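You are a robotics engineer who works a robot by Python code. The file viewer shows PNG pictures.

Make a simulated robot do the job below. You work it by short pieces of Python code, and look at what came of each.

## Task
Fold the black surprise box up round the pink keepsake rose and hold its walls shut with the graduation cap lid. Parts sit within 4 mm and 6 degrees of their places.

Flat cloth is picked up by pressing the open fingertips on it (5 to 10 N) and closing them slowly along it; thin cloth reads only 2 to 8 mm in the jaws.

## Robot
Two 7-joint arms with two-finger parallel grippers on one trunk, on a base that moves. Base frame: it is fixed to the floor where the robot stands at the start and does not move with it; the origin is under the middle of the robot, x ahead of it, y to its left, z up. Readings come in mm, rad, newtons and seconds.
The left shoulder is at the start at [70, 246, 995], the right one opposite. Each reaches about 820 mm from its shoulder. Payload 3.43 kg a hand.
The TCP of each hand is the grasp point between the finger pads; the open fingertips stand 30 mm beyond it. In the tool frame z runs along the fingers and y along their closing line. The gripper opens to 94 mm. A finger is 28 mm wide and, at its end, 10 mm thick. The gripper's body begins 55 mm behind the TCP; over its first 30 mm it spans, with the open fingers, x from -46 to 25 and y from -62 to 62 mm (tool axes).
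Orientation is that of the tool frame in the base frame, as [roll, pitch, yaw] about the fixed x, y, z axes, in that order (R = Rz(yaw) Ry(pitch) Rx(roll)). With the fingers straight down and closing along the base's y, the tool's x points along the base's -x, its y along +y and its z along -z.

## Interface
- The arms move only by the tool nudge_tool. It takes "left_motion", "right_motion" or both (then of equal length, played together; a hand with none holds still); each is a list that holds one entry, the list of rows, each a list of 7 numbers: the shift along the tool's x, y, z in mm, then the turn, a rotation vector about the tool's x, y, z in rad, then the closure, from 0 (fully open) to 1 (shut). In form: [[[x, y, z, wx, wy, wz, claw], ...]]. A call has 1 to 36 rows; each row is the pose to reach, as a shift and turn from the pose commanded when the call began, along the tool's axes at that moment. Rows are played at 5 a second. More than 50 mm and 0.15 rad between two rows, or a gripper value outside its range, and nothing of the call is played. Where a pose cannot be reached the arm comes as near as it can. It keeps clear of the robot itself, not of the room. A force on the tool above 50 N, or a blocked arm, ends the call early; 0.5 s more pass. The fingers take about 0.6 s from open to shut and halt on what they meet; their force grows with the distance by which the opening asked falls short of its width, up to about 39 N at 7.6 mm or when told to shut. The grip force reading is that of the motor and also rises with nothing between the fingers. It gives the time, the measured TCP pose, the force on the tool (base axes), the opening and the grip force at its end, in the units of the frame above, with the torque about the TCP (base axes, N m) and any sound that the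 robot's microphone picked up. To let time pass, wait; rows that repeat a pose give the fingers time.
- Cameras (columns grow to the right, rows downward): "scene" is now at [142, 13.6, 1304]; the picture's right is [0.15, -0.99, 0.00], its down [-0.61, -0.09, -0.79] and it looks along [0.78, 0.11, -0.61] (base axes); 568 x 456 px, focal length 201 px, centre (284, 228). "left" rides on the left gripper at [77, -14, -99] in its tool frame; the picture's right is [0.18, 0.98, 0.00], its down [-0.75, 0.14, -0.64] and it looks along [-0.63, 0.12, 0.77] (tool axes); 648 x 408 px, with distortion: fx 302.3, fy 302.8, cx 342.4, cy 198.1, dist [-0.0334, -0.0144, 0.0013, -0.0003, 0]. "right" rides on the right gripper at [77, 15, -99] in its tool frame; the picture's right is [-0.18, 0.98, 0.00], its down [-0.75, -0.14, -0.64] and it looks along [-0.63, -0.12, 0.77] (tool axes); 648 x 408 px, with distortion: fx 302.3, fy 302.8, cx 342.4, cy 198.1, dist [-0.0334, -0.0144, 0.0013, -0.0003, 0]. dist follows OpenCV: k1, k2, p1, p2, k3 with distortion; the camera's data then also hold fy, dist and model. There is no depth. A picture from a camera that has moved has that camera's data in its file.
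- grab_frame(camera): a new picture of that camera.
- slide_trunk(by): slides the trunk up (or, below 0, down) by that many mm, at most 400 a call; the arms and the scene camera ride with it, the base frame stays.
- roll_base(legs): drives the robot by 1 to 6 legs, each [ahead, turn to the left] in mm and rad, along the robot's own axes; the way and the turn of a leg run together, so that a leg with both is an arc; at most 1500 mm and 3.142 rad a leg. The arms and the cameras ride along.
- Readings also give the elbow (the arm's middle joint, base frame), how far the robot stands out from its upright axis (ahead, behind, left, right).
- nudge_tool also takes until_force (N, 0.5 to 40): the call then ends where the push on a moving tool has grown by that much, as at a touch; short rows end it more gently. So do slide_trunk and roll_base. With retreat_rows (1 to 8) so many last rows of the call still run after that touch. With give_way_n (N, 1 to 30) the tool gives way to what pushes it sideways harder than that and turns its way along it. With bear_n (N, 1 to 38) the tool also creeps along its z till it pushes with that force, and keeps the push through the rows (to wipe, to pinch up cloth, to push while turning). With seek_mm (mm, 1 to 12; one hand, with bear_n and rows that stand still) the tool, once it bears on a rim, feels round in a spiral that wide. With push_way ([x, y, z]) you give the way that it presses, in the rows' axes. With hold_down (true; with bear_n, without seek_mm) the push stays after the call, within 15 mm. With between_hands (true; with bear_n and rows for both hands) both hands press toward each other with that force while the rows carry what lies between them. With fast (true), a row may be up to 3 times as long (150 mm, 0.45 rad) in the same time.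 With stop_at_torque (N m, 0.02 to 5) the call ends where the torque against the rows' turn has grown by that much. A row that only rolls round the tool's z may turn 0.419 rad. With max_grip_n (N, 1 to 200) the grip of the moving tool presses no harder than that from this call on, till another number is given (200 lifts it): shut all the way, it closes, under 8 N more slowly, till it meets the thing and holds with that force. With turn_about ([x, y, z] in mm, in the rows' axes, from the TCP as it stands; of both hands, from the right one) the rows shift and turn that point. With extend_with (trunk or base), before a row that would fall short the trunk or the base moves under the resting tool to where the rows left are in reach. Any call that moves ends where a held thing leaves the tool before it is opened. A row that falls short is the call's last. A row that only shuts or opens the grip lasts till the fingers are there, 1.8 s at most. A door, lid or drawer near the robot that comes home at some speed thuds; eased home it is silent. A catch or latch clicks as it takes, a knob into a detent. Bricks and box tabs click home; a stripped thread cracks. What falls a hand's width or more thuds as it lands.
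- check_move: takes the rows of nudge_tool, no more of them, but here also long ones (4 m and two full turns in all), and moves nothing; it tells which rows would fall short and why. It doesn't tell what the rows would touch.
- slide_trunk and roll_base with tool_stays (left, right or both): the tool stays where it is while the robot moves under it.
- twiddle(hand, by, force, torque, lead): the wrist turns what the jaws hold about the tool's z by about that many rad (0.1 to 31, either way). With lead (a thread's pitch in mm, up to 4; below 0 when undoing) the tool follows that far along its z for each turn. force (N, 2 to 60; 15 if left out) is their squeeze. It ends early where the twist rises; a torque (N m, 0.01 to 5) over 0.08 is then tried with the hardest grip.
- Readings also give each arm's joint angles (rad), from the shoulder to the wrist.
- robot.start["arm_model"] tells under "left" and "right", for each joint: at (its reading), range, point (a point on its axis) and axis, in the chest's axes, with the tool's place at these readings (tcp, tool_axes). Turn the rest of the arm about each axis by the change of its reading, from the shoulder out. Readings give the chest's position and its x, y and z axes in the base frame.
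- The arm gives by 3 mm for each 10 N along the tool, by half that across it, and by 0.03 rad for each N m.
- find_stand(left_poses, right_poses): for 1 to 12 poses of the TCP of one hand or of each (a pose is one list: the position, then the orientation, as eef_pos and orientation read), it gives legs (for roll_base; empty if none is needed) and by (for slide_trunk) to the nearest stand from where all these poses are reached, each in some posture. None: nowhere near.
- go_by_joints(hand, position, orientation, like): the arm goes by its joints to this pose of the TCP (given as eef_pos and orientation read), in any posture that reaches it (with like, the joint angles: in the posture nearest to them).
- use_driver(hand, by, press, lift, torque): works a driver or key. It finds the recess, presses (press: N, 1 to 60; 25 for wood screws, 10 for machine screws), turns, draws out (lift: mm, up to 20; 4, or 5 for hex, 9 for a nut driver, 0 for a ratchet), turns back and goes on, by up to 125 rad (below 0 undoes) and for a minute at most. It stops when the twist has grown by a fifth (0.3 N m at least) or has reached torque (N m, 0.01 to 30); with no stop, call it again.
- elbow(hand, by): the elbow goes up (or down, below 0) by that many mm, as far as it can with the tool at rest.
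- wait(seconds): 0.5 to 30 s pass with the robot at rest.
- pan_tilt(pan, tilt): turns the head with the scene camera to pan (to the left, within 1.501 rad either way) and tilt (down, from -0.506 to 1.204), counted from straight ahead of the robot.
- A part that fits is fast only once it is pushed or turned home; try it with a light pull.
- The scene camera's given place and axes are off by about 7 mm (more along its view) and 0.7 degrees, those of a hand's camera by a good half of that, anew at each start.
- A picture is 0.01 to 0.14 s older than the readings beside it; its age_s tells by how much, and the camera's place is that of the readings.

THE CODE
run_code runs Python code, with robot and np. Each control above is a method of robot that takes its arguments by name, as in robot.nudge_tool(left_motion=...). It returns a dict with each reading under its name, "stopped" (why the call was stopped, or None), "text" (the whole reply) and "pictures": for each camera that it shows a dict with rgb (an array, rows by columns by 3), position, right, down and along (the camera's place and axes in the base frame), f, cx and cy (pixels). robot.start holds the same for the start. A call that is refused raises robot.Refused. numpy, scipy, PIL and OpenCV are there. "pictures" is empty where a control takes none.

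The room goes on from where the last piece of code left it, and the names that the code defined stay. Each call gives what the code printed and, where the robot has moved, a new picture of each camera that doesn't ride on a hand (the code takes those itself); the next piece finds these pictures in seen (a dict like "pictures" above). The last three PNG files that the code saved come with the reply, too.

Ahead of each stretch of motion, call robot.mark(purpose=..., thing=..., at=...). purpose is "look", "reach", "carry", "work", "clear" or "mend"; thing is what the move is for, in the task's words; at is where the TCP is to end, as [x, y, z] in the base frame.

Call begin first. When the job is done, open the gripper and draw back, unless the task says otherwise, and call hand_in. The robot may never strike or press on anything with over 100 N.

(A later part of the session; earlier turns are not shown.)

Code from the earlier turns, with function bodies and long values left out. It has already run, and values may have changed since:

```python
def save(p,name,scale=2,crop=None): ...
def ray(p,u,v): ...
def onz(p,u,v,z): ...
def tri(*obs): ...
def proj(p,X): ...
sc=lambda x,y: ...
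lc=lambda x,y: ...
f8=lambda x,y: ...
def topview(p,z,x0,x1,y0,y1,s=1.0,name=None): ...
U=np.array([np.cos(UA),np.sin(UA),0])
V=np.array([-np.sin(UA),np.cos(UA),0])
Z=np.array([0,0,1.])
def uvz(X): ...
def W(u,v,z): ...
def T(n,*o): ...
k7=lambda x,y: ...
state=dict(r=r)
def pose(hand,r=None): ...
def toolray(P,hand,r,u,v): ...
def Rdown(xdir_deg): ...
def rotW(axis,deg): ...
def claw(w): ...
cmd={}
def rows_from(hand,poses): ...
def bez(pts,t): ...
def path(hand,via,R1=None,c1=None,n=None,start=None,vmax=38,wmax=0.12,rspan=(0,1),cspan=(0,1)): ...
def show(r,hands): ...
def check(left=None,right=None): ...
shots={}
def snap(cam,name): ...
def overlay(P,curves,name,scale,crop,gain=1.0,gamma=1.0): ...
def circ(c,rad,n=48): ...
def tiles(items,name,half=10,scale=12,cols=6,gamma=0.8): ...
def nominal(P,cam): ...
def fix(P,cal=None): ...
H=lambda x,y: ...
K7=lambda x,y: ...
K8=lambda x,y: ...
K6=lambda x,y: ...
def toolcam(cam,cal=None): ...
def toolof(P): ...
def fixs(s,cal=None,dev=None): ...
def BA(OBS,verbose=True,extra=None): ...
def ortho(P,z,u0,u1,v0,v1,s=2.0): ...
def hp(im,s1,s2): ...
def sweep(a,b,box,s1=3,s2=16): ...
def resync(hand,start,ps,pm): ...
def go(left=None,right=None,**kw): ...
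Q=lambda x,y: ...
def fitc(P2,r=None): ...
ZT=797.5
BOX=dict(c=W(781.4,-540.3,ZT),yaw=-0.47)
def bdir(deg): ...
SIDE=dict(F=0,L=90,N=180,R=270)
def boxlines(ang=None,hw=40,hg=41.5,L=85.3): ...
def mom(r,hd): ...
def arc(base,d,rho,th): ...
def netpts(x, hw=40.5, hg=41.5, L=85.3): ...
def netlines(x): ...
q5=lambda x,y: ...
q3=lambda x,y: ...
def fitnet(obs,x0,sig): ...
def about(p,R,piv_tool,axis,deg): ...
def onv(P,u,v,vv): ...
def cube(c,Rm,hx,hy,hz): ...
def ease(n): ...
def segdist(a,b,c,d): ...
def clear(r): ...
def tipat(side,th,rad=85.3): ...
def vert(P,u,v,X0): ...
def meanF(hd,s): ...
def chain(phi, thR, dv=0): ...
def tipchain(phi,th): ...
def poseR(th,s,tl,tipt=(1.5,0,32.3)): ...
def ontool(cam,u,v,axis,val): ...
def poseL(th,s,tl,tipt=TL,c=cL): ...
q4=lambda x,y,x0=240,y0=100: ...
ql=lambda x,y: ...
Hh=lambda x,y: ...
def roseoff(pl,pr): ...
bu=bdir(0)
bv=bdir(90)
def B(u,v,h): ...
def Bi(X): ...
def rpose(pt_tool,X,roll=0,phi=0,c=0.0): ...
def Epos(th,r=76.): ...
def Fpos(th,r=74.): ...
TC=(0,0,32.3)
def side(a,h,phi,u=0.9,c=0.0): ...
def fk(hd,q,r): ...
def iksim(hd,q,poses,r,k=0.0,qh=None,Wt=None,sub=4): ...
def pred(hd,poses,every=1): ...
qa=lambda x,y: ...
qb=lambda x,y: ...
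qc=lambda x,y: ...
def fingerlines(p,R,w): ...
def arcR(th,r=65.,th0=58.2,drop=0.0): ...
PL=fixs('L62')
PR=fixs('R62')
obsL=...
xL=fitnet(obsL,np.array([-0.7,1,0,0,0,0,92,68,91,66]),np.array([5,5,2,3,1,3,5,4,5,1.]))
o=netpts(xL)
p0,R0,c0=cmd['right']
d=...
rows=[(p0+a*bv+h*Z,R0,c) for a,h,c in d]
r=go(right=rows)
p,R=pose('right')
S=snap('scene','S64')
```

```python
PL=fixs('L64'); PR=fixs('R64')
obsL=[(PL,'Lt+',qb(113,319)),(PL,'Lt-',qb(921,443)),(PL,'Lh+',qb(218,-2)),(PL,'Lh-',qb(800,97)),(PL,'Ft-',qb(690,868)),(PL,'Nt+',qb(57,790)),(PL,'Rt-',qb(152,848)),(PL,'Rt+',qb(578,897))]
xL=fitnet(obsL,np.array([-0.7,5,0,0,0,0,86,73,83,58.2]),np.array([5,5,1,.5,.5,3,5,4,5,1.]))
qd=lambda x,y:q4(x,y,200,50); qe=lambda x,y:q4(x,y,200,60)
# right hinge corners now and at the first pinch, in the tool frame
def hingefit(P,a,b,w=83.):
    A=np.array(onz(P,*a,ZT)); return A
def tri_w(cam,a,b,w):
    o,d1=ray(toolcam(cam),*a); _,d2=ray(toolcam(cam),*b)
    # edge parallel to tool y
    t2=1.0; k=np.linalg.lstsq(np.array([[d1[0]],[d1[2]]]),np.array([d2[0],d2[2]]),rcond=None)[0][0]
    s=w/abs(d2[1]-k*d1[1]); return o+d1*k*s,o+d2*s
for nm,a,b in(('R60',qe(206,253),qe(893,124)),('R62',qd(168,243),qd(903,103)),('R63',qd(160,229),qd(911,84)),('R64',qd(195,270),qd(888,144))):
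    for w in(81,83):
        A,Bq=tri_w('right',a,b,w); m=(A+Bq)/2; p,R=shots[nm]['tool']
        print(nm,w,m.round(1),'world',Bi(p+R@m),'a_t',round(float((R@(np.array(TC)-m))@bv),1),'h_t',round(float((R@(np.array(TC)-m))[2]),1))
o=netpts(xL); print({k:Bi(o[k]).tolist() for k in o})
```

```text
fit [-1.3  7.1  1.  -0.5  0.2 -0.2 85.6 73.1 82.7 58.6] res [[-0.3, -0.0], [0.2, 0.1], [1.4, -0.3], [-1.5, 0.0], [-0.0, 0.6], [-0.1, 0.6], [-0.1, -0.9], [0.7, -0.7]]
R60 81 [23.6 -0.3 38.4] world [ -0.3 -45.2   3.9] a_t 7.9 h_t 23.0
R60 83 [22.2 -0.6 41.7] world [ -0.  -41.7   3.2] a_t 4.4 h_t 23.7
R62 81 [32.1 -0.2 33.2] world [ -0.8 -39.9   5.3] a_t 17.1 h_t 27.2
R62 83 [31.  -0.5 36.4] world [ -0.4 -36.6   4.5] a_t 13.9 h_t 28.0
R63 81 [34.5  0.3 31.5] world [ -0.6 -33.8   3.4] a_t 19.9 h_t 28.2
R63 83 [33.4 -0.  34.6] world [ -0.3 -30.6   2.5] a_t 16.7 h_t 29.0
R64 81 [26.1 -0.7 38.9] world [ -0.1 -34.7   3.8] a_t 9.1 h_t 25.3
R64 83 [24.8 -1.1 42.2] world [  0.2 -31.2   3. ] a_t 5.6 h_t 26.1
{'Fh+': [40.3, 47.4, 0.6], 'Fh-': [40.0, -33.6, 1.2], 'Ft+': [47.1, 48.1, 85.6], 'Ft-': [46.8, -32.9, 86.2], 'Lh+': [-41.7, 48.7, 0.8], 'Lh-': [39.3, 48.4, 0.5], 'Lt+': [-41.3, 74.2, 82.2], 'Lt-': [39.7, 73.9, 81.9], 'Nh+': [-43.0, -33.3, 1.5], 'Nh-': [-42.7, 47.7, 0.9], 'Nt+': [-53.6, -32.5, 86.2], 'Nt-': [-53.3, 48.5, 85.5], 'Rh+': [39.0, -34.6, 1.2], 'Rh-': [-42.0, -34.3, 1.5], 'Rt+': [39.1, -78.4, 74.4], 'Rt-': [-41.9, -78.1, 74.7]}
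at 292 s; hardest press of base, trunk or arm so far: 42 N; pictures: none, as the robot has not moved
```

```python
BOX['c']=BOX['c']+10.3*bv          # right-hand frame
DL=-1.4*bu-3.2*bv                  # left-hand frame minus right-hand frame
def BL(u,v,h): return B(u,v,h)+DL
def BLi(X): return Bi(np.array(X)-DL)
def gboxes(w,hd):
    o=[]
    for sg in(1,-1):
        ys=sorted([sg*w/2,sg*(w/2+11)]); o.append(((-14,ys[0],7),(14,ys[1],32.3)))
        ys=sorted([sg*(w/2-2.2),sg*(w/2+15)]); o.append(((-14,ys[0],-55),(14,ys[1],7)))
    o+=[((-25,-62,-115),(25,62,-55)),((-50,-25,-105),(-25,25,-55)),((-42,-42,-150),(42,42,-115)),((-52,-52,-240),(52,52,-150))]
    cy=-14 if hd=='left' else 15
    o+=[((60,cy-20,-135),(105,cy+20,-88))]
    return [(np.array(a,float),np.array(b,float)) for a,b in o]
def bpts(lo,hi,st=5):
    g=[np.linspace(l,h,max(2,int((h-l)/st)+1)) for l,h in zip(lo,hi)]; X=np.stack(np.meshgrid(*g,indexing='ij'),-1).reshape(-1,3)
    return X[np.any(np.isclose(X,lo)|np.isclose(X,hi),1)]
def wallpts(ang,off=0):
    out={}
    for s,dg in SIDE.items():
        d=bdir(dg); t=bdir(dg+90); a=np.deg2rad(ang[s]); e=np.cos(a)*d+np.sin(a)*Z
        out[s]=np.array([BOX['c']+off+41.8*d+1*Z+x*t+y*e for x in np.linspace(-40.5,40.5,28) for y in np.linspace(0,85,29)])
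    out['rose']=np.vstack([circ(BOX['c']+off+h*Z,rr) for h,rr in((19,28),(33,26),(38,16),(39,5))])
    return out
def gdist(pose_,hd,X):
    p,R,c=pose_; Y=(X-p)@R
    return min(np.linalg.norm(np.maximum(0,np.maximum(lo-Y,Y-hi)),axis=1).min() for lo,hi in gboxes(94*(1-c),hd))
def gpts(pose_,hd):
    p,R,c=pose_; return np.vstack([bpts(lo,hi,3) for lo,hi in gboxes(94*(1-c),hd)])@R.T+p
RB=Rdown(180-0.6); WB=38.
def hook(th,tau,gap=0.0,e=7.0,w=WB):
    a=np.deg2rad(th); R=rotW(bu,-tau)@RB
    tip=BL(0,-41.5-85.3*np.cos(a)-0.8*np.sin(a),85.3*np.sin(a)+1.0-0.8*np.cos(a))
    return (tip-R@np.array([0,-w/2+gap,32.3-e]),R,claw(w))
pA,RA=pose('right'); pA=pA-2*bv+DL-3*Z
Apts=gpts((pA,RA,0.0),'right')
pl,Rl,cl=cmd['left']; pm,Rm_=pose('left'); print('left tip',BLi(pm+Rm_@np.array(TC)),uvz(pm-pl))
pre=hook(58.4,40,2.5,-8); ins=hook(58.4,40,2.5,7)
up=-Rl[:,2]
rowsL=[(pl+1.5*up,Rl,cl),(pl+2.5*up,Rl,claw(87)),(pl+3*up,Rl,claw(90)),(pl+9*up,Rl,claw(90))]
st=rowsL[-1]
rowsL+=path('left',[st[0]+55*up+10*Z,pre[0]-105*pre[1][:,2]+25*bv,pre[0]-50*pre[1][:,2],pre[0]],R1=pre[1],c1=pre[2],start=st,rspan=(0.06,0.8),cspan=(0.1,0.5),n=22)
wp=wallpts(dict(F=85,N=83,L=62,R=58.4),DL)
for ps in rowsL[3:]+[ins]:
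    print(BLi(ps[0]+ps[1]@np.array(TC)),{k:round(gdist(ps,'left',v)) for k,v in wp.items()},'A',round(gdist(ps,'left',Apts),1))
print(check(left=rowsL+[ins])); pred('left',rowsL+[ins,hook(74,28),hook(90,15)],4)
```

```text
left tip [ 0.  57.9 77.7] [1.1 0.7 2.7]
[-1.1 60.3 83.4] {'F': 7, 'L': 9, 'N': 8, 'R': 121, 'rose': 67} A 91.5
[-1.1 61.4 87.2] {'F': 10, 'L': 10, 'N': 11, 'R': 124, 'rose': 71} A 94.5
[-1.  62.6 92.3] {'F': 14, 'L': 13, 'N': 15, 'R': 128, 'rose': 75} A 98.5
[-1.3 63.4 98.6] {'F': 20, 'L': 17, 'N': 21, 'R': 131, 'rose': 81} A 103.6
[ -1.7  63.4 106. ] {'F': 27, 'L': 22, 'N': 29, 'R': 134, 'rose': 87} A 107.6
[ -2.   61.8 114.3] {'F': 33, 'L': 27, 'N': 37, 'R': 135, 'rose': 92} A 112.3
[ -2.3  57.2 122.4] {'F': 38, 'L': 33, 'N': 43, 'R': 133, 'rose': 96} A 116.4
[ -2.5  48.6 127.9] {'F': 39, 'L': 37, 'N': 48, 'R': 128, 'rose': 96} A 107.6
[ -2.6  38.  129.4] {'F': 38, 'L': 39, 'N': 51, 'R': 120, 'rose': 91} A 96.4
[ -2.7  26.9 128.4] {'F': 37, 'L': 43, 'N': 52, 'R': 111, 'rose': 84} A 85.5
[ -2.6  16.  125.7] {'F': 36, 'L': 49, 'N': 51, 'R': 102, 'rose': 76} A 75.0
[ -2.5   5.3 122. ] {'F': 35, 'L': 57, 'N': 50, 'R': 92, 'rose': 68} A 65.1
[ -2.2  -5.  117.6] {'F': 31, 'L': 60, 'N': 48, 'R': 83, 'rose': 61} A 54.0
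[ -1.8 -14.9 112.6] {'F': 30, 'L': 63, 'N': 47, 'R': 73, 'rose': 55} A 43.6
[ -1.4 -24.1 107.4] {'F': 30, 'L': 61, 'N': 43, 'R': 64, 'rose': 49} A 33.9
[ -0.8 -32.8 101.9] {'F': 32, 'L': 55, 'N': 41, 'R': 55, 'rose': 44} A 25.2
[ -0.2 -40.7  96.4] {'F': 33, 'L': 51, 'N': 38, 'R': 47, 'rose': 39} A 18.2
[ -0.  -47.6  90.8] {'F': 34, 'L': 49, 'N': 36, 'R': 38, 'rose': 35} A 13.4
[ -0.  -53.6  85.3] {'F': 33, 'L': 48, 'N': 36, 'R': 30, 'rose': 32} A 11.5
[ -0.  -58.7  80.2] {'F': 33, 'L': 48, 'N': 35, 'R': 23, 'rose': 30} A 10.1
[ -0.  -63.1  75.6] {'F': 30, 'L': 49, 'N': 32, 'R': 17, 'rose': 27} A 9.0
[ -0.  -66.5  71.8] {'F': 28, 'L': 49, 'N': 30, 'R': 12, 'rose': 26} A 7.0
[ -0.  -69.1  68.8] {'F': 26, 'L': 49, 'N': 29, 'R': 8, 'rose': 26} A 6.5
[  0.  -78.7  57.3] {'F': 22, 'L': 49, 'N': 27, 'R': 3, 'rose': 24} A 4.9
every row is in reach
0 elb [ 599.9 -109.9 1247.7] wr [ 770.8 -347.3 1082.8] board 318.0 205.0 206.0 lim 0.83 [ 1.83  0.43  0.92  1.61 -0.83 -0.87 -0.48]
4 elb [ 596.9 -105.1 1253.6] wr [ 770.8 -343.7 1093.7] board 322.0 208.0 206.0 lim 0.85 [ 1.85  0.45  0.92  1.63 -0.81 -0.9  -0.48]
8 elb [ 591.1  -97.7 1265.3] wr [ 777.8 -334.  1116.9] board 327.0 223.0 209.0 lim 0.88 [ 1.9   0.47  0.93  1.63 -0.68 -0.94 -0.32]
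12 elb [ 596.  -113.5 1269.4] wr [ 784.7 -348.  1120.5] board 322.0 223.0 207.0 lim 0.82 [ 1.91  0.42  0.92  1.58 -0.49 -0.89 -0.01]
16 elb [ 605.3 -135.7 1259.4] wr [ 781.  -366.9 1090.8] board 310.0 205.0 206.0 lim 0.73 [ 1.87  0.33  0.88  1.54 -0.36 -0.7   0.3 ]
20 elb [ 612.4 -157.1 1247.1] wr [ 770.5 -385.6 1058.6] board 296.0 184.0 199.0 lim 0.66 [ 1.82  0.26  0.84  1.52 -0.27 -0.51  0.52]
24 elb [ 617.4 -175.5 1231.7] wr [ 770.3 -404.5 1039.5] board 280.0 174.0 199.0 lim 0.59 [ 1.76  0.19  0.84  1.45 -0.27 -0.49  0.51]
28 elb [ 596.8 -256.4 1300.6] wr [ 769.9 -449.1 1086.8] board 272.0 169.0 197.0 lim 0.29 [ 2.03 -0.11  0.6   1.41 -0.23 -0.72  0.88]
at 292 s; hardest press of base, trunk or arm so far: 42 N; pictures: scene
```

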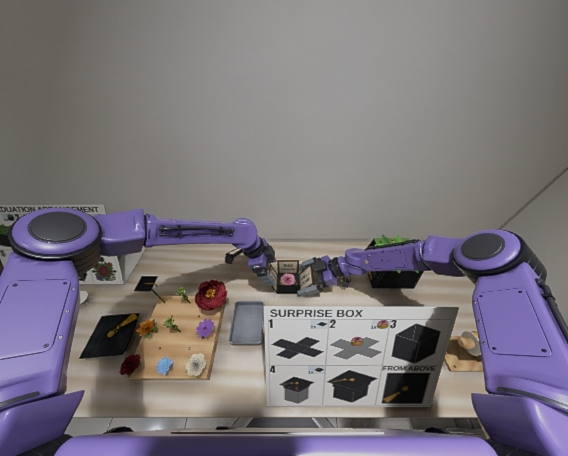

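```python
pre=hook(58.4,40,2.5,-16)
rowsL=[(pl,Rl,cl),(pl+2.2*up,Rl,cl),(pl+3*up,Rl,claw(89)),(pl+8*up,Rl,claw(90))]
st=rowsL[-1]
rowsL+=path('left',[st[0]+55*up+10*Z,pre[0]-97*pre[1][:,2]+25*bv,pre[0]-45*pre[1][:,2],pre[0]],R1=pre[1],c1=pre[2],start=st,rspan=(0.06,0.85),cspan=(0.1,0.5),n=20)
print(min(min(gdist(ps,'left',v) for v in wp.values()) for ps in rowsL[4:]),min(gdist(ps,'left',Apts) for ps in rowsL[4:]))
print(check(left=rowsL))
pr,Rr,cr=cmd['right']
robot.mark(purpose='reach',thing='right wall of the black surprise box',at=pre[0].tolist())
r=go(left=rowsL,right=[(pr-2*bv,Rr,cr)],max_grip_n=10); clear(r)
R_=snap('right','R65'); L_=snap('left','L65'); S=snap('scene','S65')
PL=fixs('L65'); d=np.array([DL@U,DL@V])
overlay(PL,netlines(np.array([d[0],d[1],1,0,0,0,85,60,83,58.4])),'l.png',2,(0,0,648,408),gamma=0.7); overlay(fixs('R65'),[],'r.png',2,(0,0,648,408),gamma=0.6); save(S,'s.png',6,(240,220,440,320))
```

```text
9.021649718795894 8.677133373523493
every row is in reach
left uvz [ 771.8 -523.3  897.1] err [ 2.7  0.8 -0. ] rot err [-0.2   0.14  0.24] F [ 0.6 -0.3  0.6] w 38.5 gf 0.1 elb [ 616.4 -173.4 1231.7] q [1.782, 0.199, 0.84, 1.457, -0.257, -0.499, 0.51]
right uvz [ 769.9 -542.5  844.7] err [ 0.4  1.3 -0.1] rot err [-0.25 -0.15  0.28] F [0.1 0.4 0.2] w 94.1 gf 0.0 elb [ 588.7 -822.7 1208.5] q [1.712, 0.494, 0.569, 1.464, 0.682, -0.784, -2.098]
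stopped None ["left joints allow a turn about the tool's z of: [4.189, -3.316]", "right joints allow a turn about the tool's z of: [5.236, -1.92]", 'hardest press of base, trunk or arm so far: 42 N'] chest z 1193.4 t 296.9
left board clearance (axis): upper 281.0 fore 177.0 hand 202.0
right board clearance (axis): upper 143.0 fore 99.0 hand 230.0
at 297 s; hardest press of base, trunk or arm so far: 42 N; pictures: scene, l.png, r.png, s.png
```

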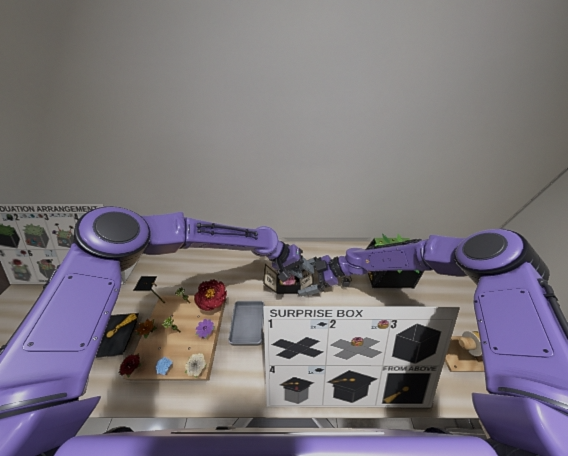

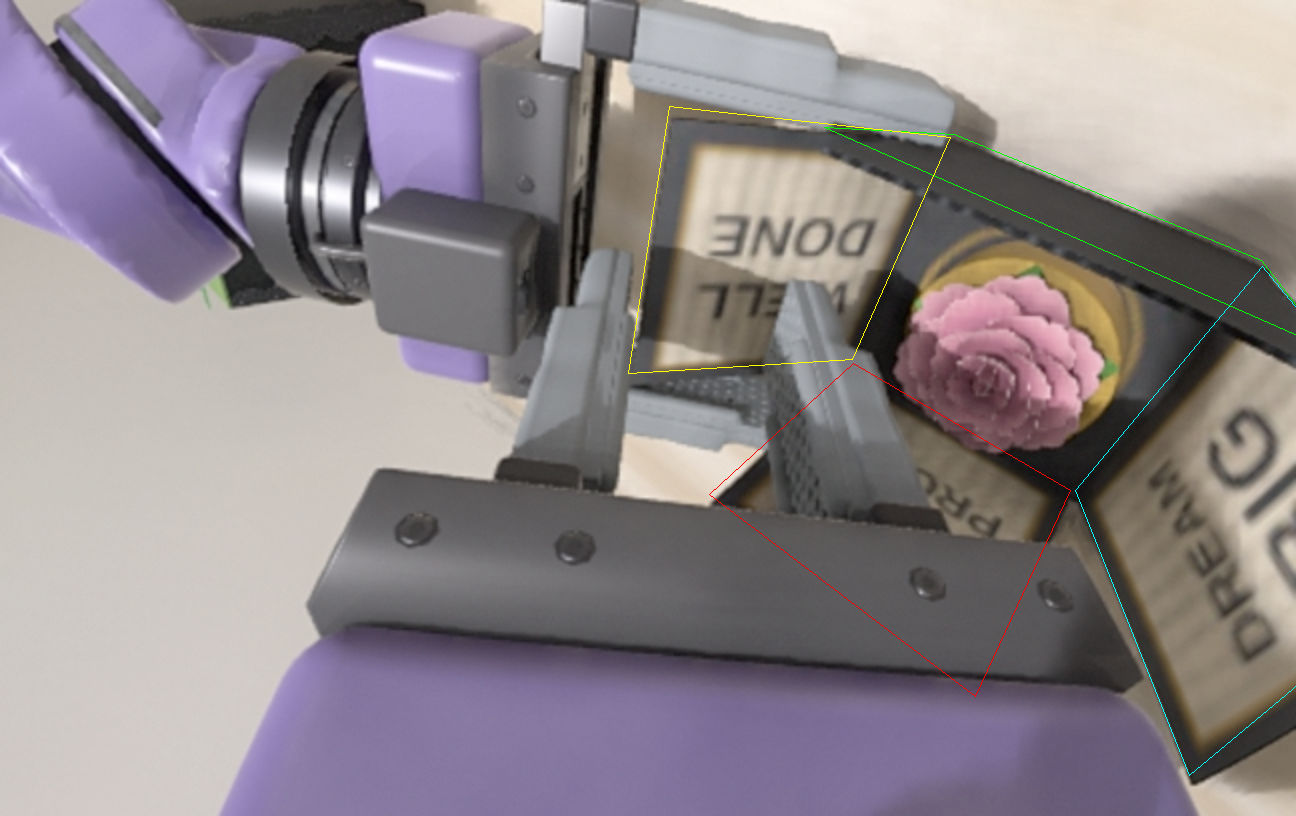

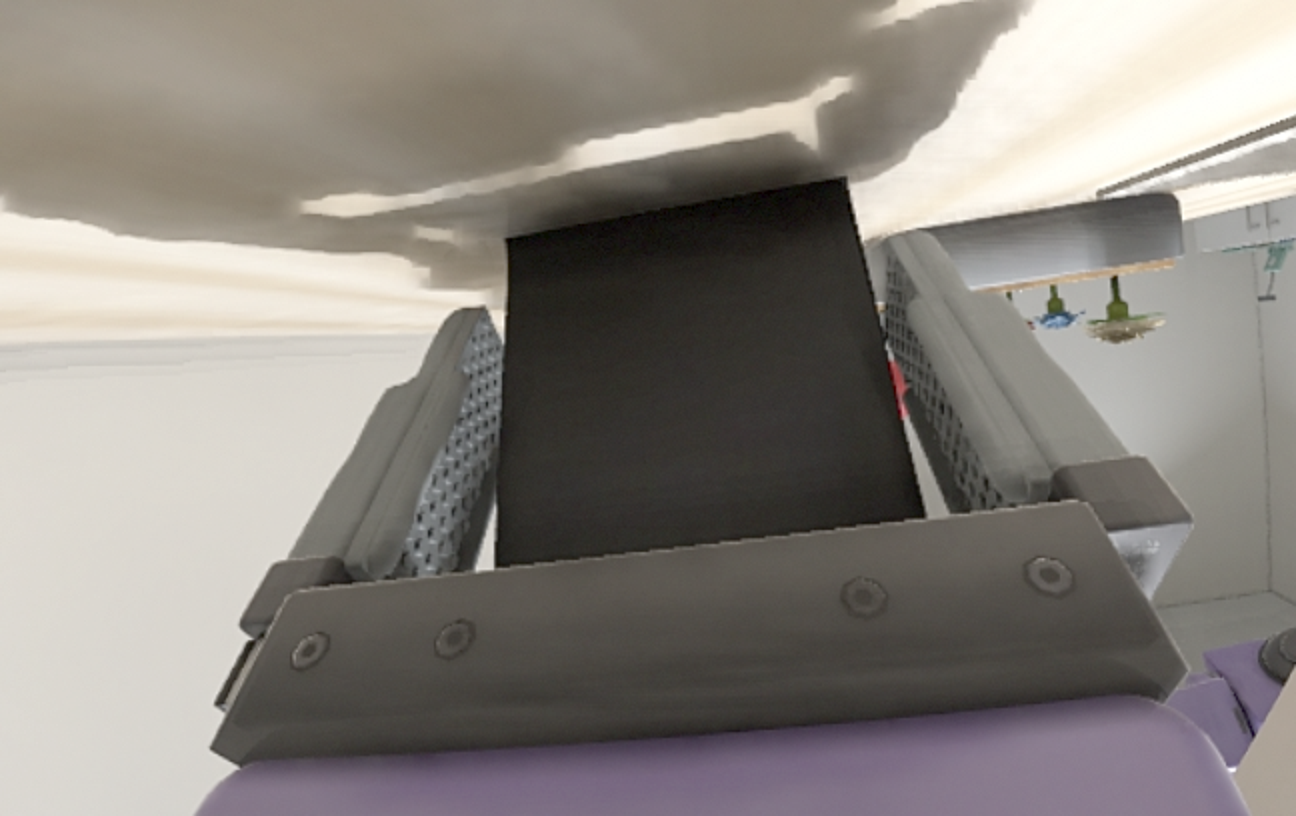

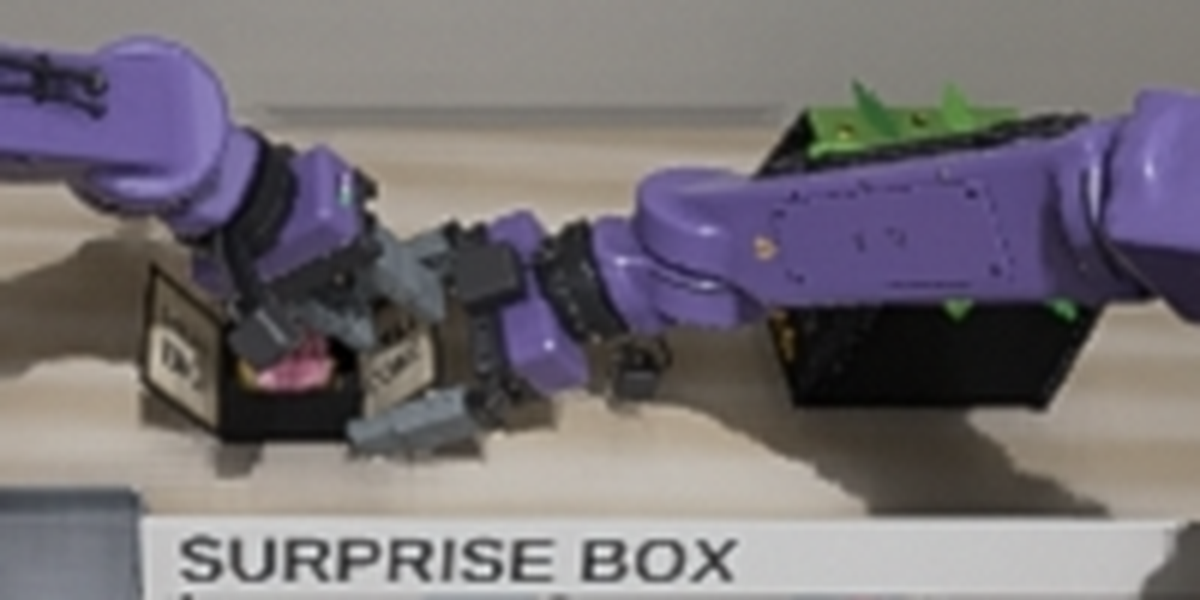

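```python
overlay(PL,[],'l.png',5,(270,40,510,230),gamma=0.7)
obsL=[(PL,'Rt-',Hh(668,120)),(PL,'Rt+',Hh(638,373)),(PL,'Lt-',Hh(1192,785)),(PL,'Nt+',Hh(822,150)),(PL,'Ft-',Hh(712,501)),(PL,'Nh-',Hh(1262,266)),(PL,'Lh-',Hh(1073,499))]
xL=fitnet(obsL,np.array([d[0],d[1],1,0,0,0,85,60,83,58.4]),np.array([4,4,1.5,.5,.5,2,5,4,5,1.]))
pt,Rt=toolof(shots['L65']); pm,Rm_=pose('left'); o=netpts(xL)
for k in('Rt-','Rt+'): print(k,(Rm_.T@(o[k]-pm)).round(1),BLi(o[k]))
print('direct',ontool('left',*Hh(668,120),2,48).round(1),ontool('left',*Hh(638,373),2,48).round(1))
print('pad edge',ontool('left',*Hh(632,255),2,32.3).round(1),'outer',ontool('left',*Hh(592,252),2,32.3).round(1))
print('palm front',[ontool('left',*Hh(*q),2,z).round(1) for q,z in(((575,70),38),((560,290),38),((608,60),70),((590,250),70))])
```

```text
fit [ 0.8 -1.7  0.2  0.7  0.6  0.3 84.5 58.7 83.5 57.1] res [[1.2, -1.0], [-2.6, 1.3], [0.2, -1.0], [-0.9, -0.3], [0.3, 0.1], [-0.5, 2.4], [2.3, -1.3]]
Rt- [ 39.9 -15.9  50.9] [-37.1 -87.5  71.1]
Rt+ [-41.1 -15.5  51.3] [ 43.9 -87.1  70.2]
direct [ 40.  -15.6  48. ] [-36.9 -13.2  48. ]
pad edge [ 11.5 -19.7  32.3] outer [ 10.6 -29.5  32.3]
palm front [array([ 49.5, -36.9,  38. ]), array([ -4.9, -37.5,  38. ]), array([ 46. , -32.8,  70. ]), array([ -8.5, -33.3,  70. ])]
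at 297 s; hardest press of base, trunk or arm so far: 42 N; pictures: l.png
```

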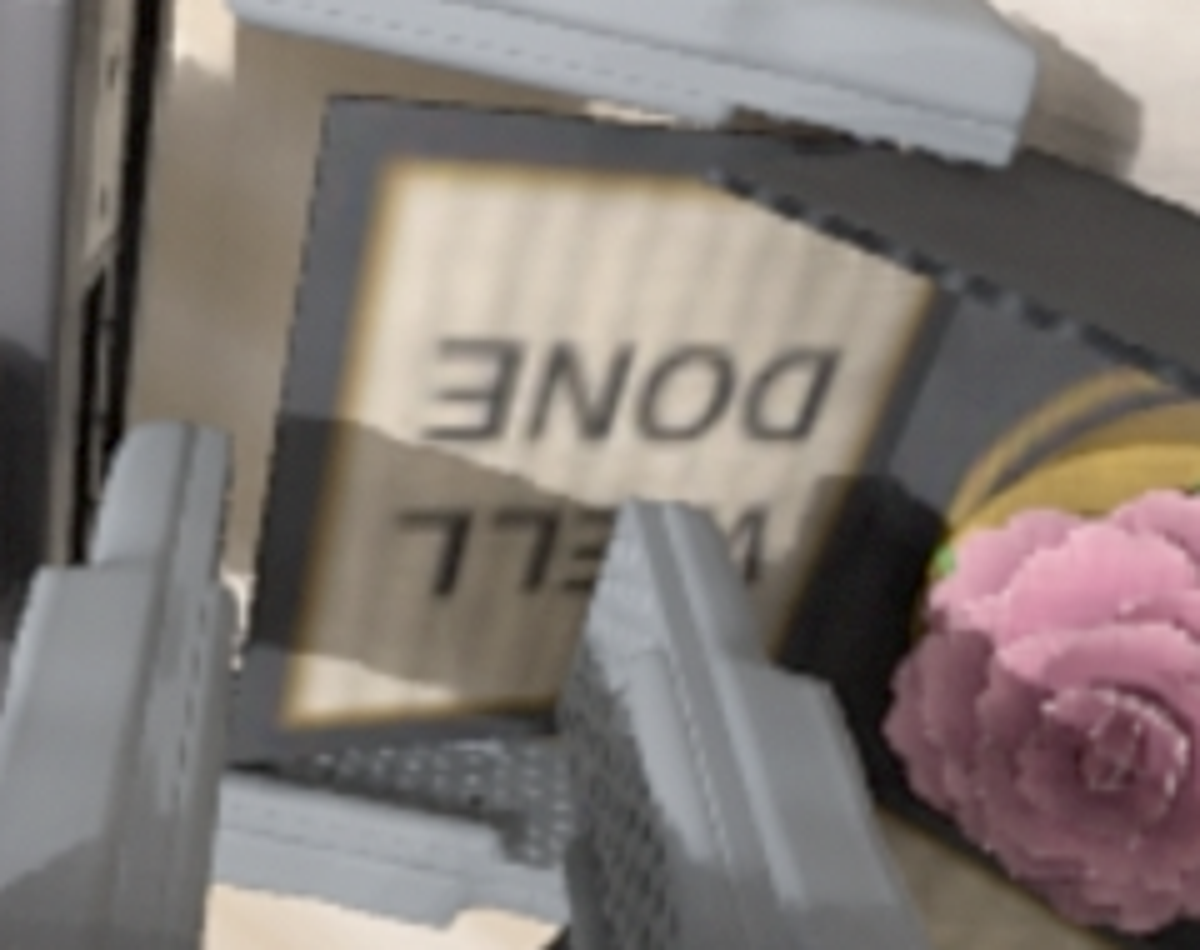

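```python
def hk(th,tau,gap=0.0,e=7.0,w=WB):
    p,R,c=hook(th,tau,gap,e,w); return (p-1.8*Z-0.2*bv-1.5*bu,R,c)
rows=[hk(58.4,40,2.3,e) for e in(-12,-6,0,4.5,7)]
rows+=[hk(58.4+27.6*x,40-22*x,0,7+x) for x in ease(9)]
for ps in rows[::2]: print(BLi(ps[0]+ps[1]@np.array(TC)),{k:round(gdist(ps,'left',v)) for k,v in wp.items() if k!='R'},'A',round(gdist(ps,'left',Apts),1))
print(check(left=rows))
robot.mark(purpose='work',thing='right wall of the black surprise box',at=rows[-1][0].tolist())
r=go(left=rows,until_force=4); clear(r); print('right F',uvz(r['right_contact_force']))
R_=snap('right','R66'); L_=snap('left','L66'); S=snap('scene','S66')
PL=fixs('L66')
overlay(PL,netlines(np.array([0.8,-1.7,0.2,0,0,0,84.5,58.7,83.5,86])),'l.png',2,(0,0,648,408),gamma=0.7); overlay(fixs('R66'),netlines(np.array([0,0,3,0,0,0,84.5,58.7,83.5,86])),'r.png',2,(0,0,648,408),gamma=0.6); save(S,'s.png',6,(240,220,440,320))
```

```text
[ -1.5 -66.6  69.9] {'F': 28, 'L': 48, 'N': 28, 'rose': 25} A 8.0
[ -1.5 -74.3  60.7] {'F': 26, 'L': 48, 'N': 26, 'rose': 25} A 6.7
[ -1.5 -78.8  55.3] {'F': 21, 'L': 48, 'N': 25, 'rose': 22} A 6.0
[ -1.5 -70.2  57.8] {'F': 26, 'L': 49, 'N': 26, 'rose': 20} A 10.0
[ -1.5 -58.8  63.1] {'F': 33, 'L': 53, 'N': 32, 'rose': 16} A 13.5
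[ -1.5 -46.   67.6] {'F': 34, 'L': 58, 'N': 33, 'rose': 17} A 19.3
[ -1.5 -35.8  70.2] {'F': 34, 'L': 63, 'N': 33, 'rose': 21} A 25.3
every row is in reach
left uvz [ 769.7 -503.3  898.3] err [ 2.   0.4 -0.7] rot err [-0.34 -0.16  0.47] F [ 0.3  0.3 -0.1] w 38.5 gf 0.6 elb [ 601.4 -250.3 1297.5] q [2.014, -0.082, 0.607, 1.421, -0.209, -0.674, 0.82]
stopped None ["left joints allow a turn about the tool's z of: [4.538, -1.92]", 'hardest press of base, trunk or arm so far: 42 N'] chest z 1193.4 t 300.3
left board clearance (axis): upper 272.0 fore 168.0 hand 197.0
right board clearance (axis): upper 143.0 fore 99.0 hand 230.0
right F [-0.5 -0.2 -0.4]
at 300 s; hardest press of base, trunk or arm so far: 42 N; pictures: scene, l.png, r.png, s.png
```

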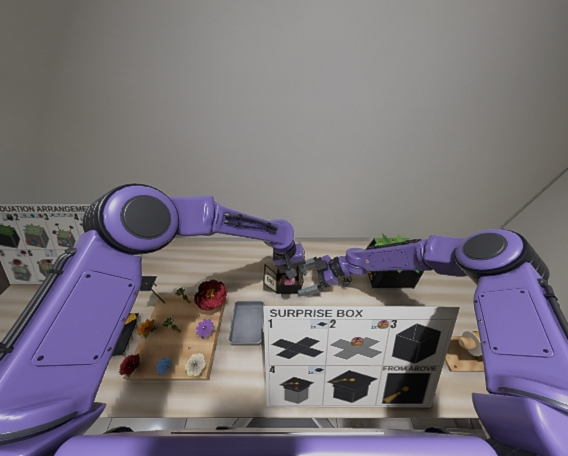

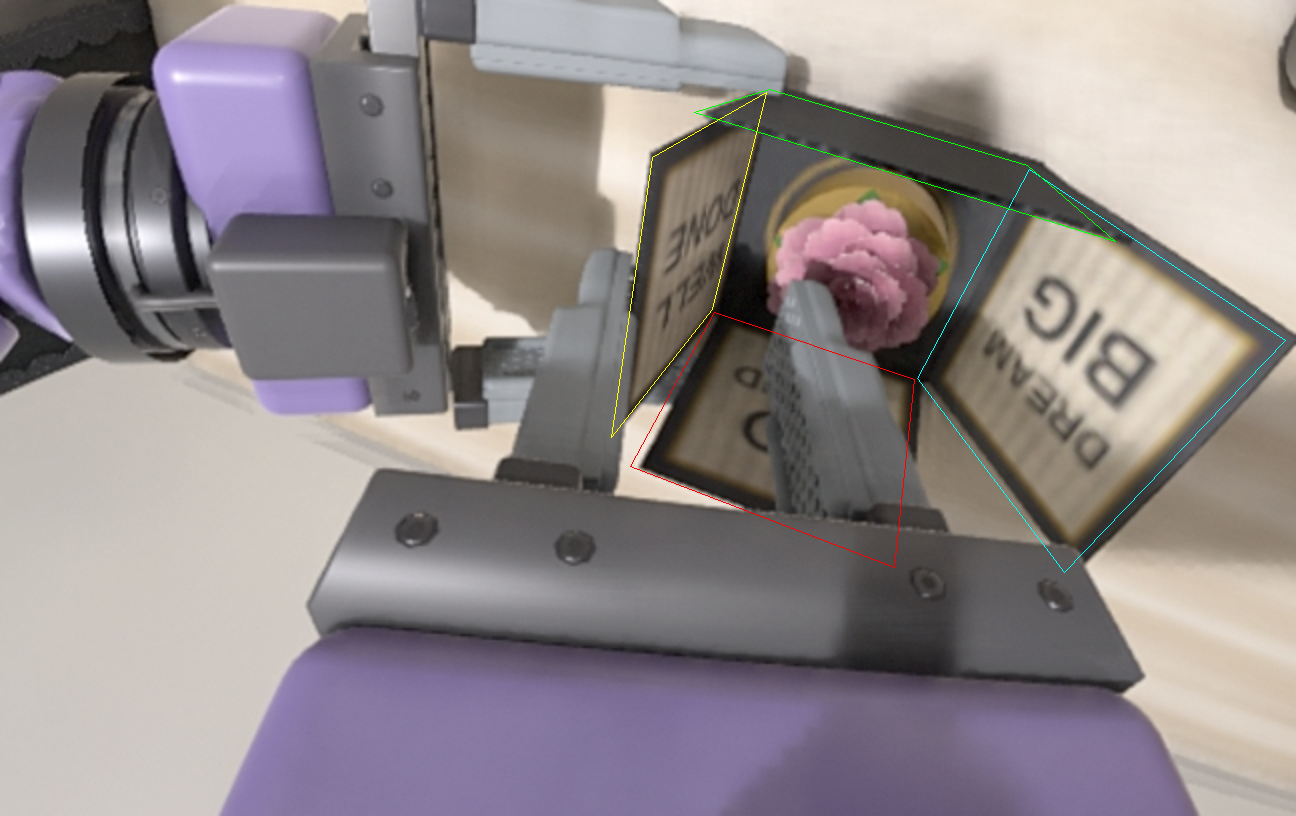

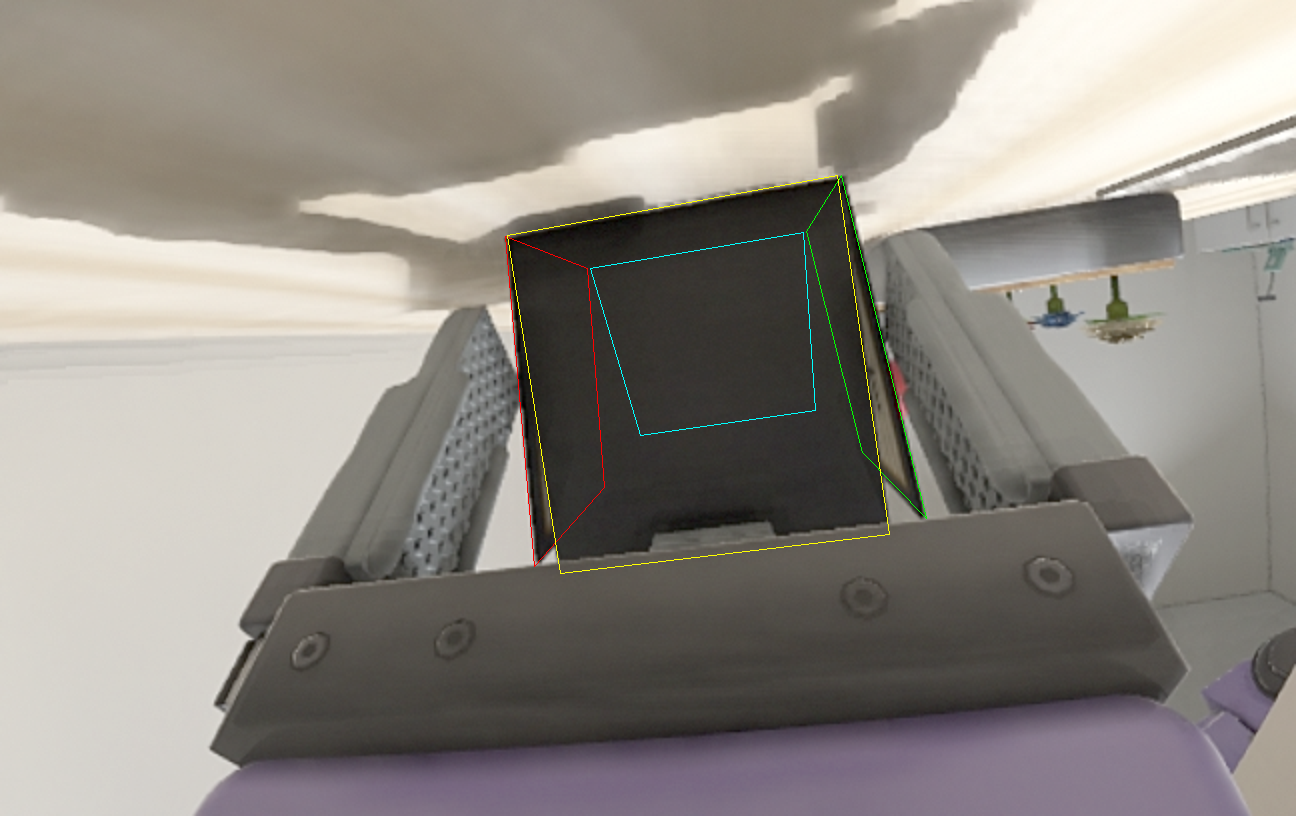

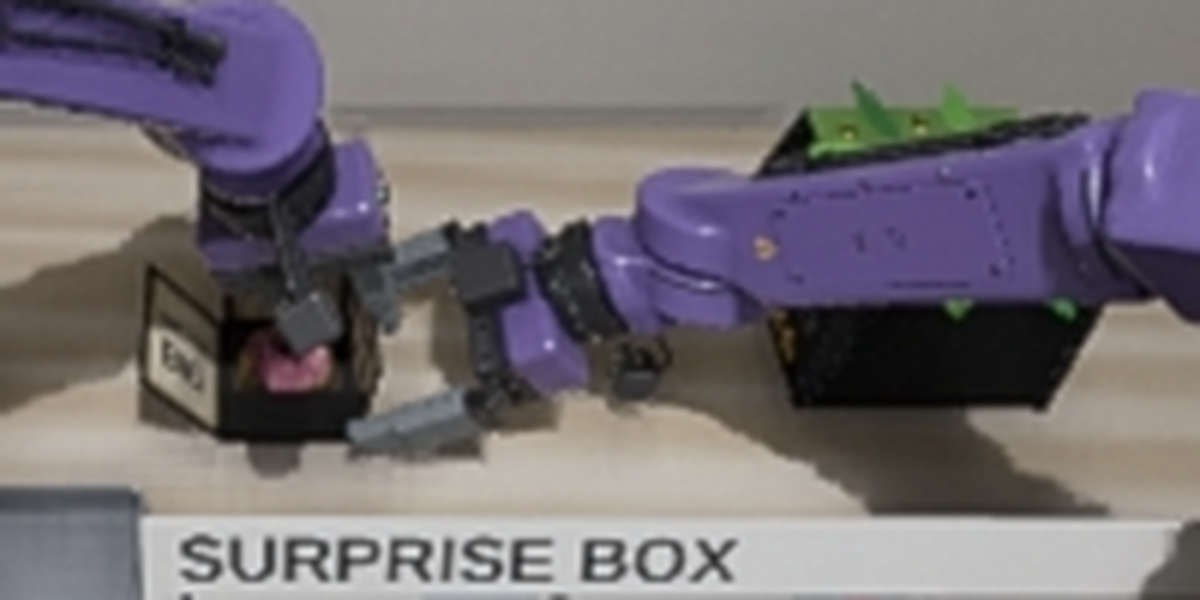

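```python
p0,R0,c0=cmd['left']; E0=p0+R0@np.array([0,-WB/2,32.3]); print(Bi(E0))
def bpinch(x):
    tau=18*(1-x)-0.3*x; w=WB*(1-x)
    R=rotW(bu,-tau)@RB; E=E0+(B(Bi(E0)[0],-43.1-0.4,Bi(E0)[2]-1.5)-E0)*x
    return (E-R@np.array([0,-w/2,32.3]),R,claw(w))
rows=[bpinch(x) for x in ease(7)]; rows+=[rows[-1]]*2
pA,RA=pose('right'); Apts=gpts((pA+DL+16*Z,RA,0.0),'right')
print([round(gdist(ps,'left',Apts),1) for ps in rows]); print(check(left=rows)); pred('left',rows+[(rows[-1][0]+8*U-18*V,rows[-1][1],1)],9)
```

```text
[ -2.9 -54.1  76.6]
[np.float64(29.7), np.float64(29.8), np.float64(29.8), np.float64(25.3), np.float64(19.5), np.float64(14.5), np.float64(11.0), np.float64(11.0), np.float64(11.0)]
every row is in reach
0 elb [ 597.  -258.8 1297.4] wr [ 768.3 -451.7 1082.4] board 269.0 166.0 196.0 lim 0.29 [ 2.03 -0.12  0.6   1.41 -0.2  -0.7   0.85]
9 elb [ 576.6 -338.3 1274.6] wr [ 775.6 -540.4 1094.9] board 220.0 157.0 204.0 lim -0.01 [ 1.99 -0.41  0.51  1.09 -0.11 -1.09  1.12]
at 300 s; hardest press of base, trunk or arm so far: 42 N; pictures: scene
```

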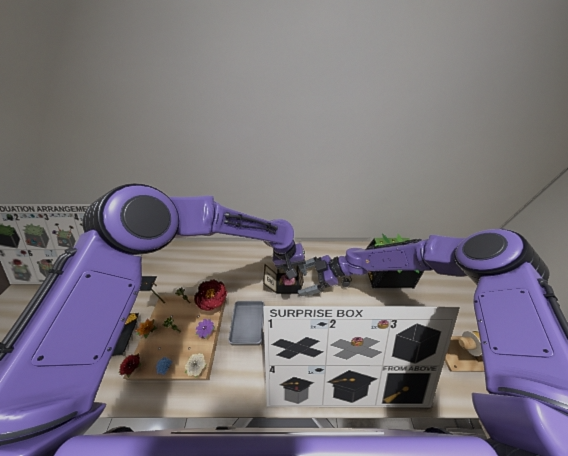

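```python
robot.mark(purpose='work',thing='right wall of the black surprise box',at=rows[-1][0].tolist())
r=go(left=rows); clear(r); print('right F',uvz(r['right_contact_force']))
R_=snap('right','R67'); L_=snap('left','L67'); S=snap('scene','S67')
PL=fixs('L67')
overlay(PL,netlines(np.array([0.8,-0.7,0.2,0,0,0,84.5,58.7,83.5,90])),'l.png',2,(0,0,648,408),gamma=0.7); overlay(fixs('R67'),netlines(np.array([0,0,3,0,0,0,84.5,58.7,83.5,90])),'r.png',2,(0,0,648,408),gamma=0.6); save(S,'s.png',6,(240,220,440,320))
```

```text
left uvz [ 769.1 -520.4  906.8] err [1.6 1.  1.9] rot err [0.02 0.01 0.12] F [-0.1  0.8  0.9] w 0.8 gf 4.4 elb [ 582.4 -312.1 1283.7] q [2.011, -0.318, 0.59, 1.199, -0.25, -1.052, 1.173]
stopped None ["left joints allow a turn about the tool's z of: [4.712, -0.349]", 'hardest press of base, trunk or arm so far: 42 N'] chest z 1191.9 t 302.6
left board clearance (axis): upper 237.0 fore 160.0 hand 197.0
right board clearance (axis): upper 143.0 fore 99.0 hand 230.0
right F [-0.4  0.4 -0.7]
at 303 s; hardest press of base, trunk or arm so far: 42 N; pictures: scene, l.png, r.png, s.png
```

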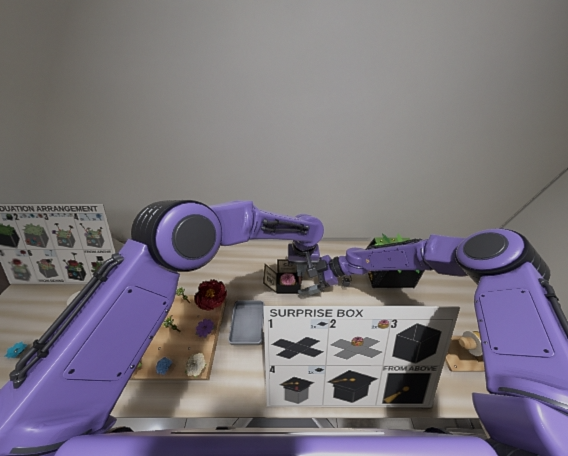

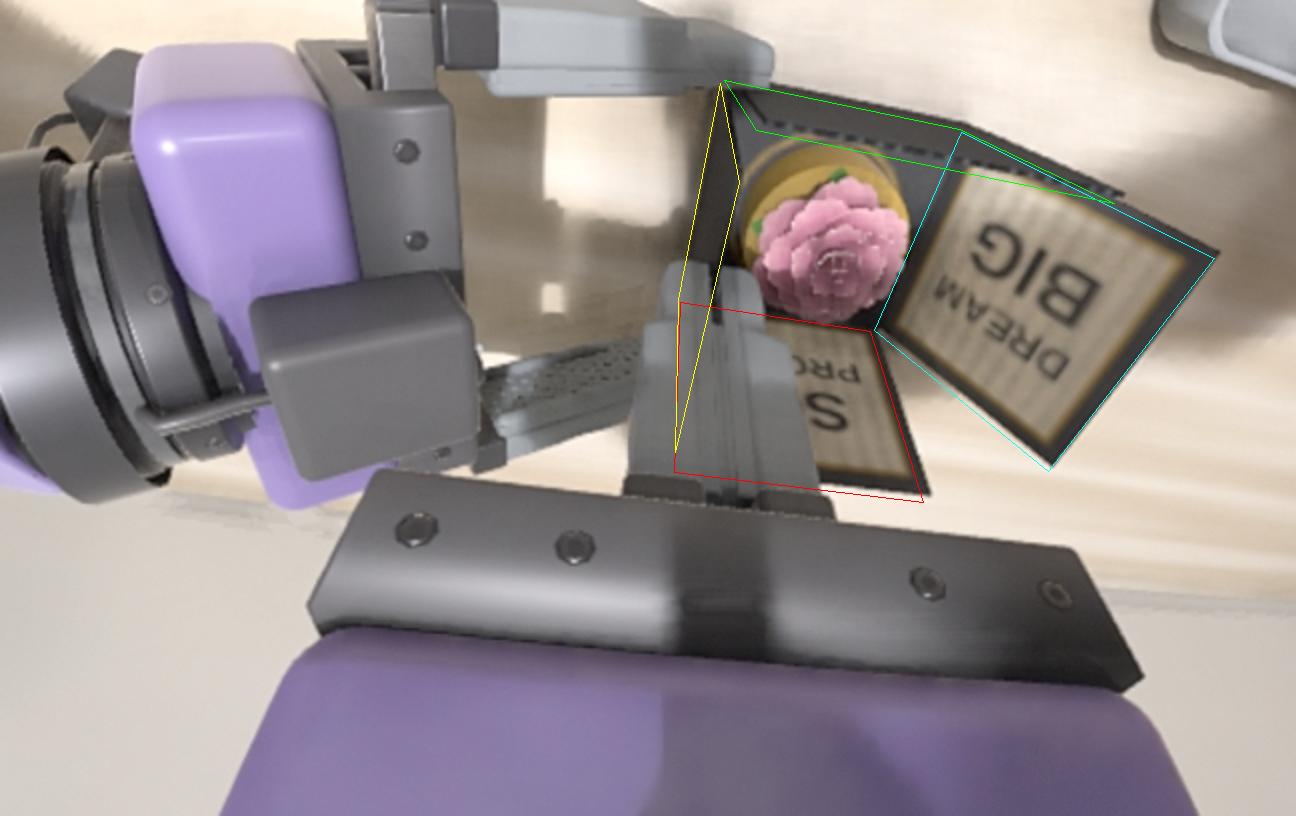

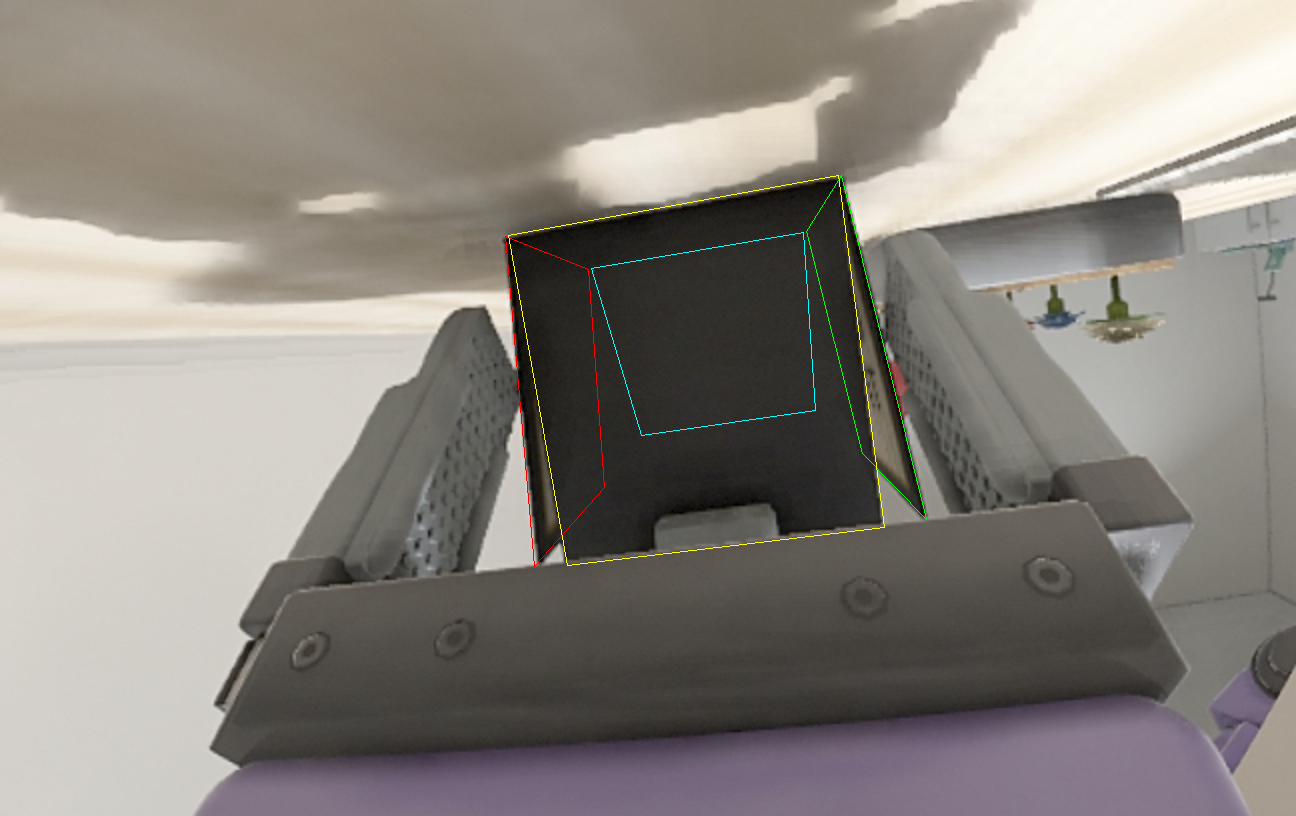

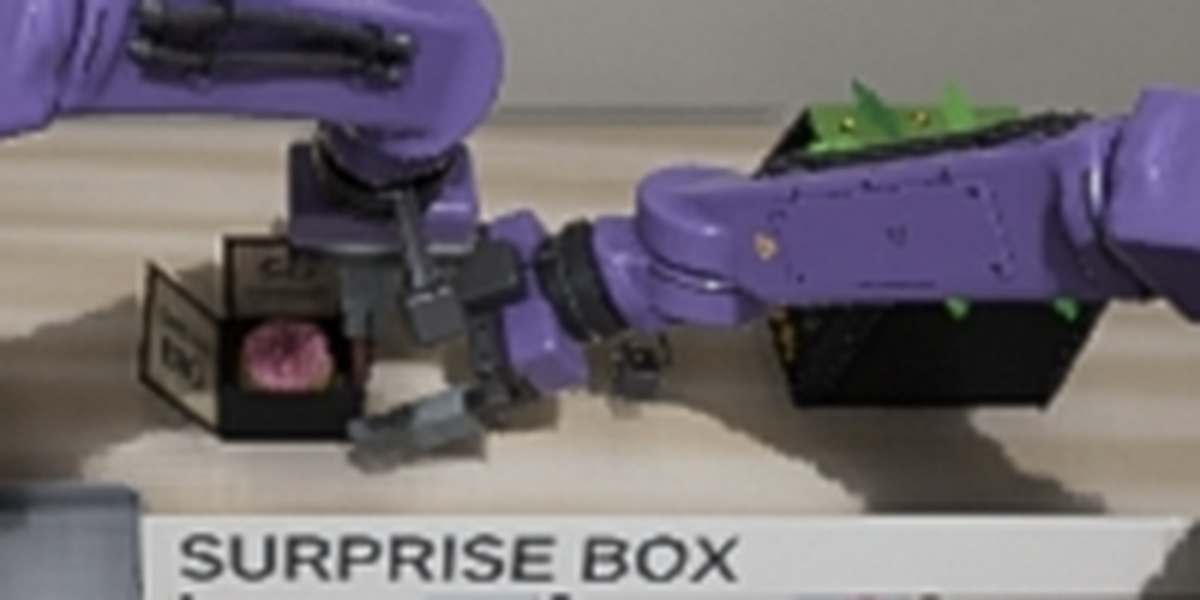

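```python
p0,R0,c0=cmd['right']
rows=[(p0+(16*Z+2*bv+0.6*bu)*e,R0,c0) for e in ease(4)]
print(check(right=rows))
robot.mark(purpose='reach',thing='walls of the black surprise box',at=rows[-1][0].tolist())
r=go(right=rows); clear(r); print('left F',uvz(r['left_contact_force']))
R_=snap('right','R68'); L_=snap('left','L68')
PL=fixs('L68'); PR=fixs('R68')
overlay(PL,netlines(np.array([0.8,-0.7,0.2,0,0,0,86,58.7,85,90])),'l.png',4,(320,0,630,260),gamma=0.6); overlay(PR,[],'r.png',4,(200,30,520,300),gamma=0.5)
```

```text
every row is in reach
right uvz [ 769.5 -541.5  860. ] err [-0.6  0.3 -0.8] rot err [-0.25 -0.15  0.28] F [-0.7  0.2  0.9] w 94.1 gf 0.1 elb [ 585.9 -823.4 1214.7] q [1.763, 0.503, 0.562, 1.503, 0.674, -0.773, -2.073]
stopped None ["right joints allow a turn about the tool's z of: [5.236, -1.92]", 'hardest press of base, trunk or arm so far: 42 N'] chest z 1191.9 t 303.9
left board clearance (axis): upper 237.0 fore 160.0 hand 197.0
right board clearance (axis): upper 148.0 fore 103.0 hand 222.0
left F [-0.4  0.5  0. ]
at 304 s; hardest press of base, trunk or arm so far: 42 N; pictures: scene, l.png, r.png
```

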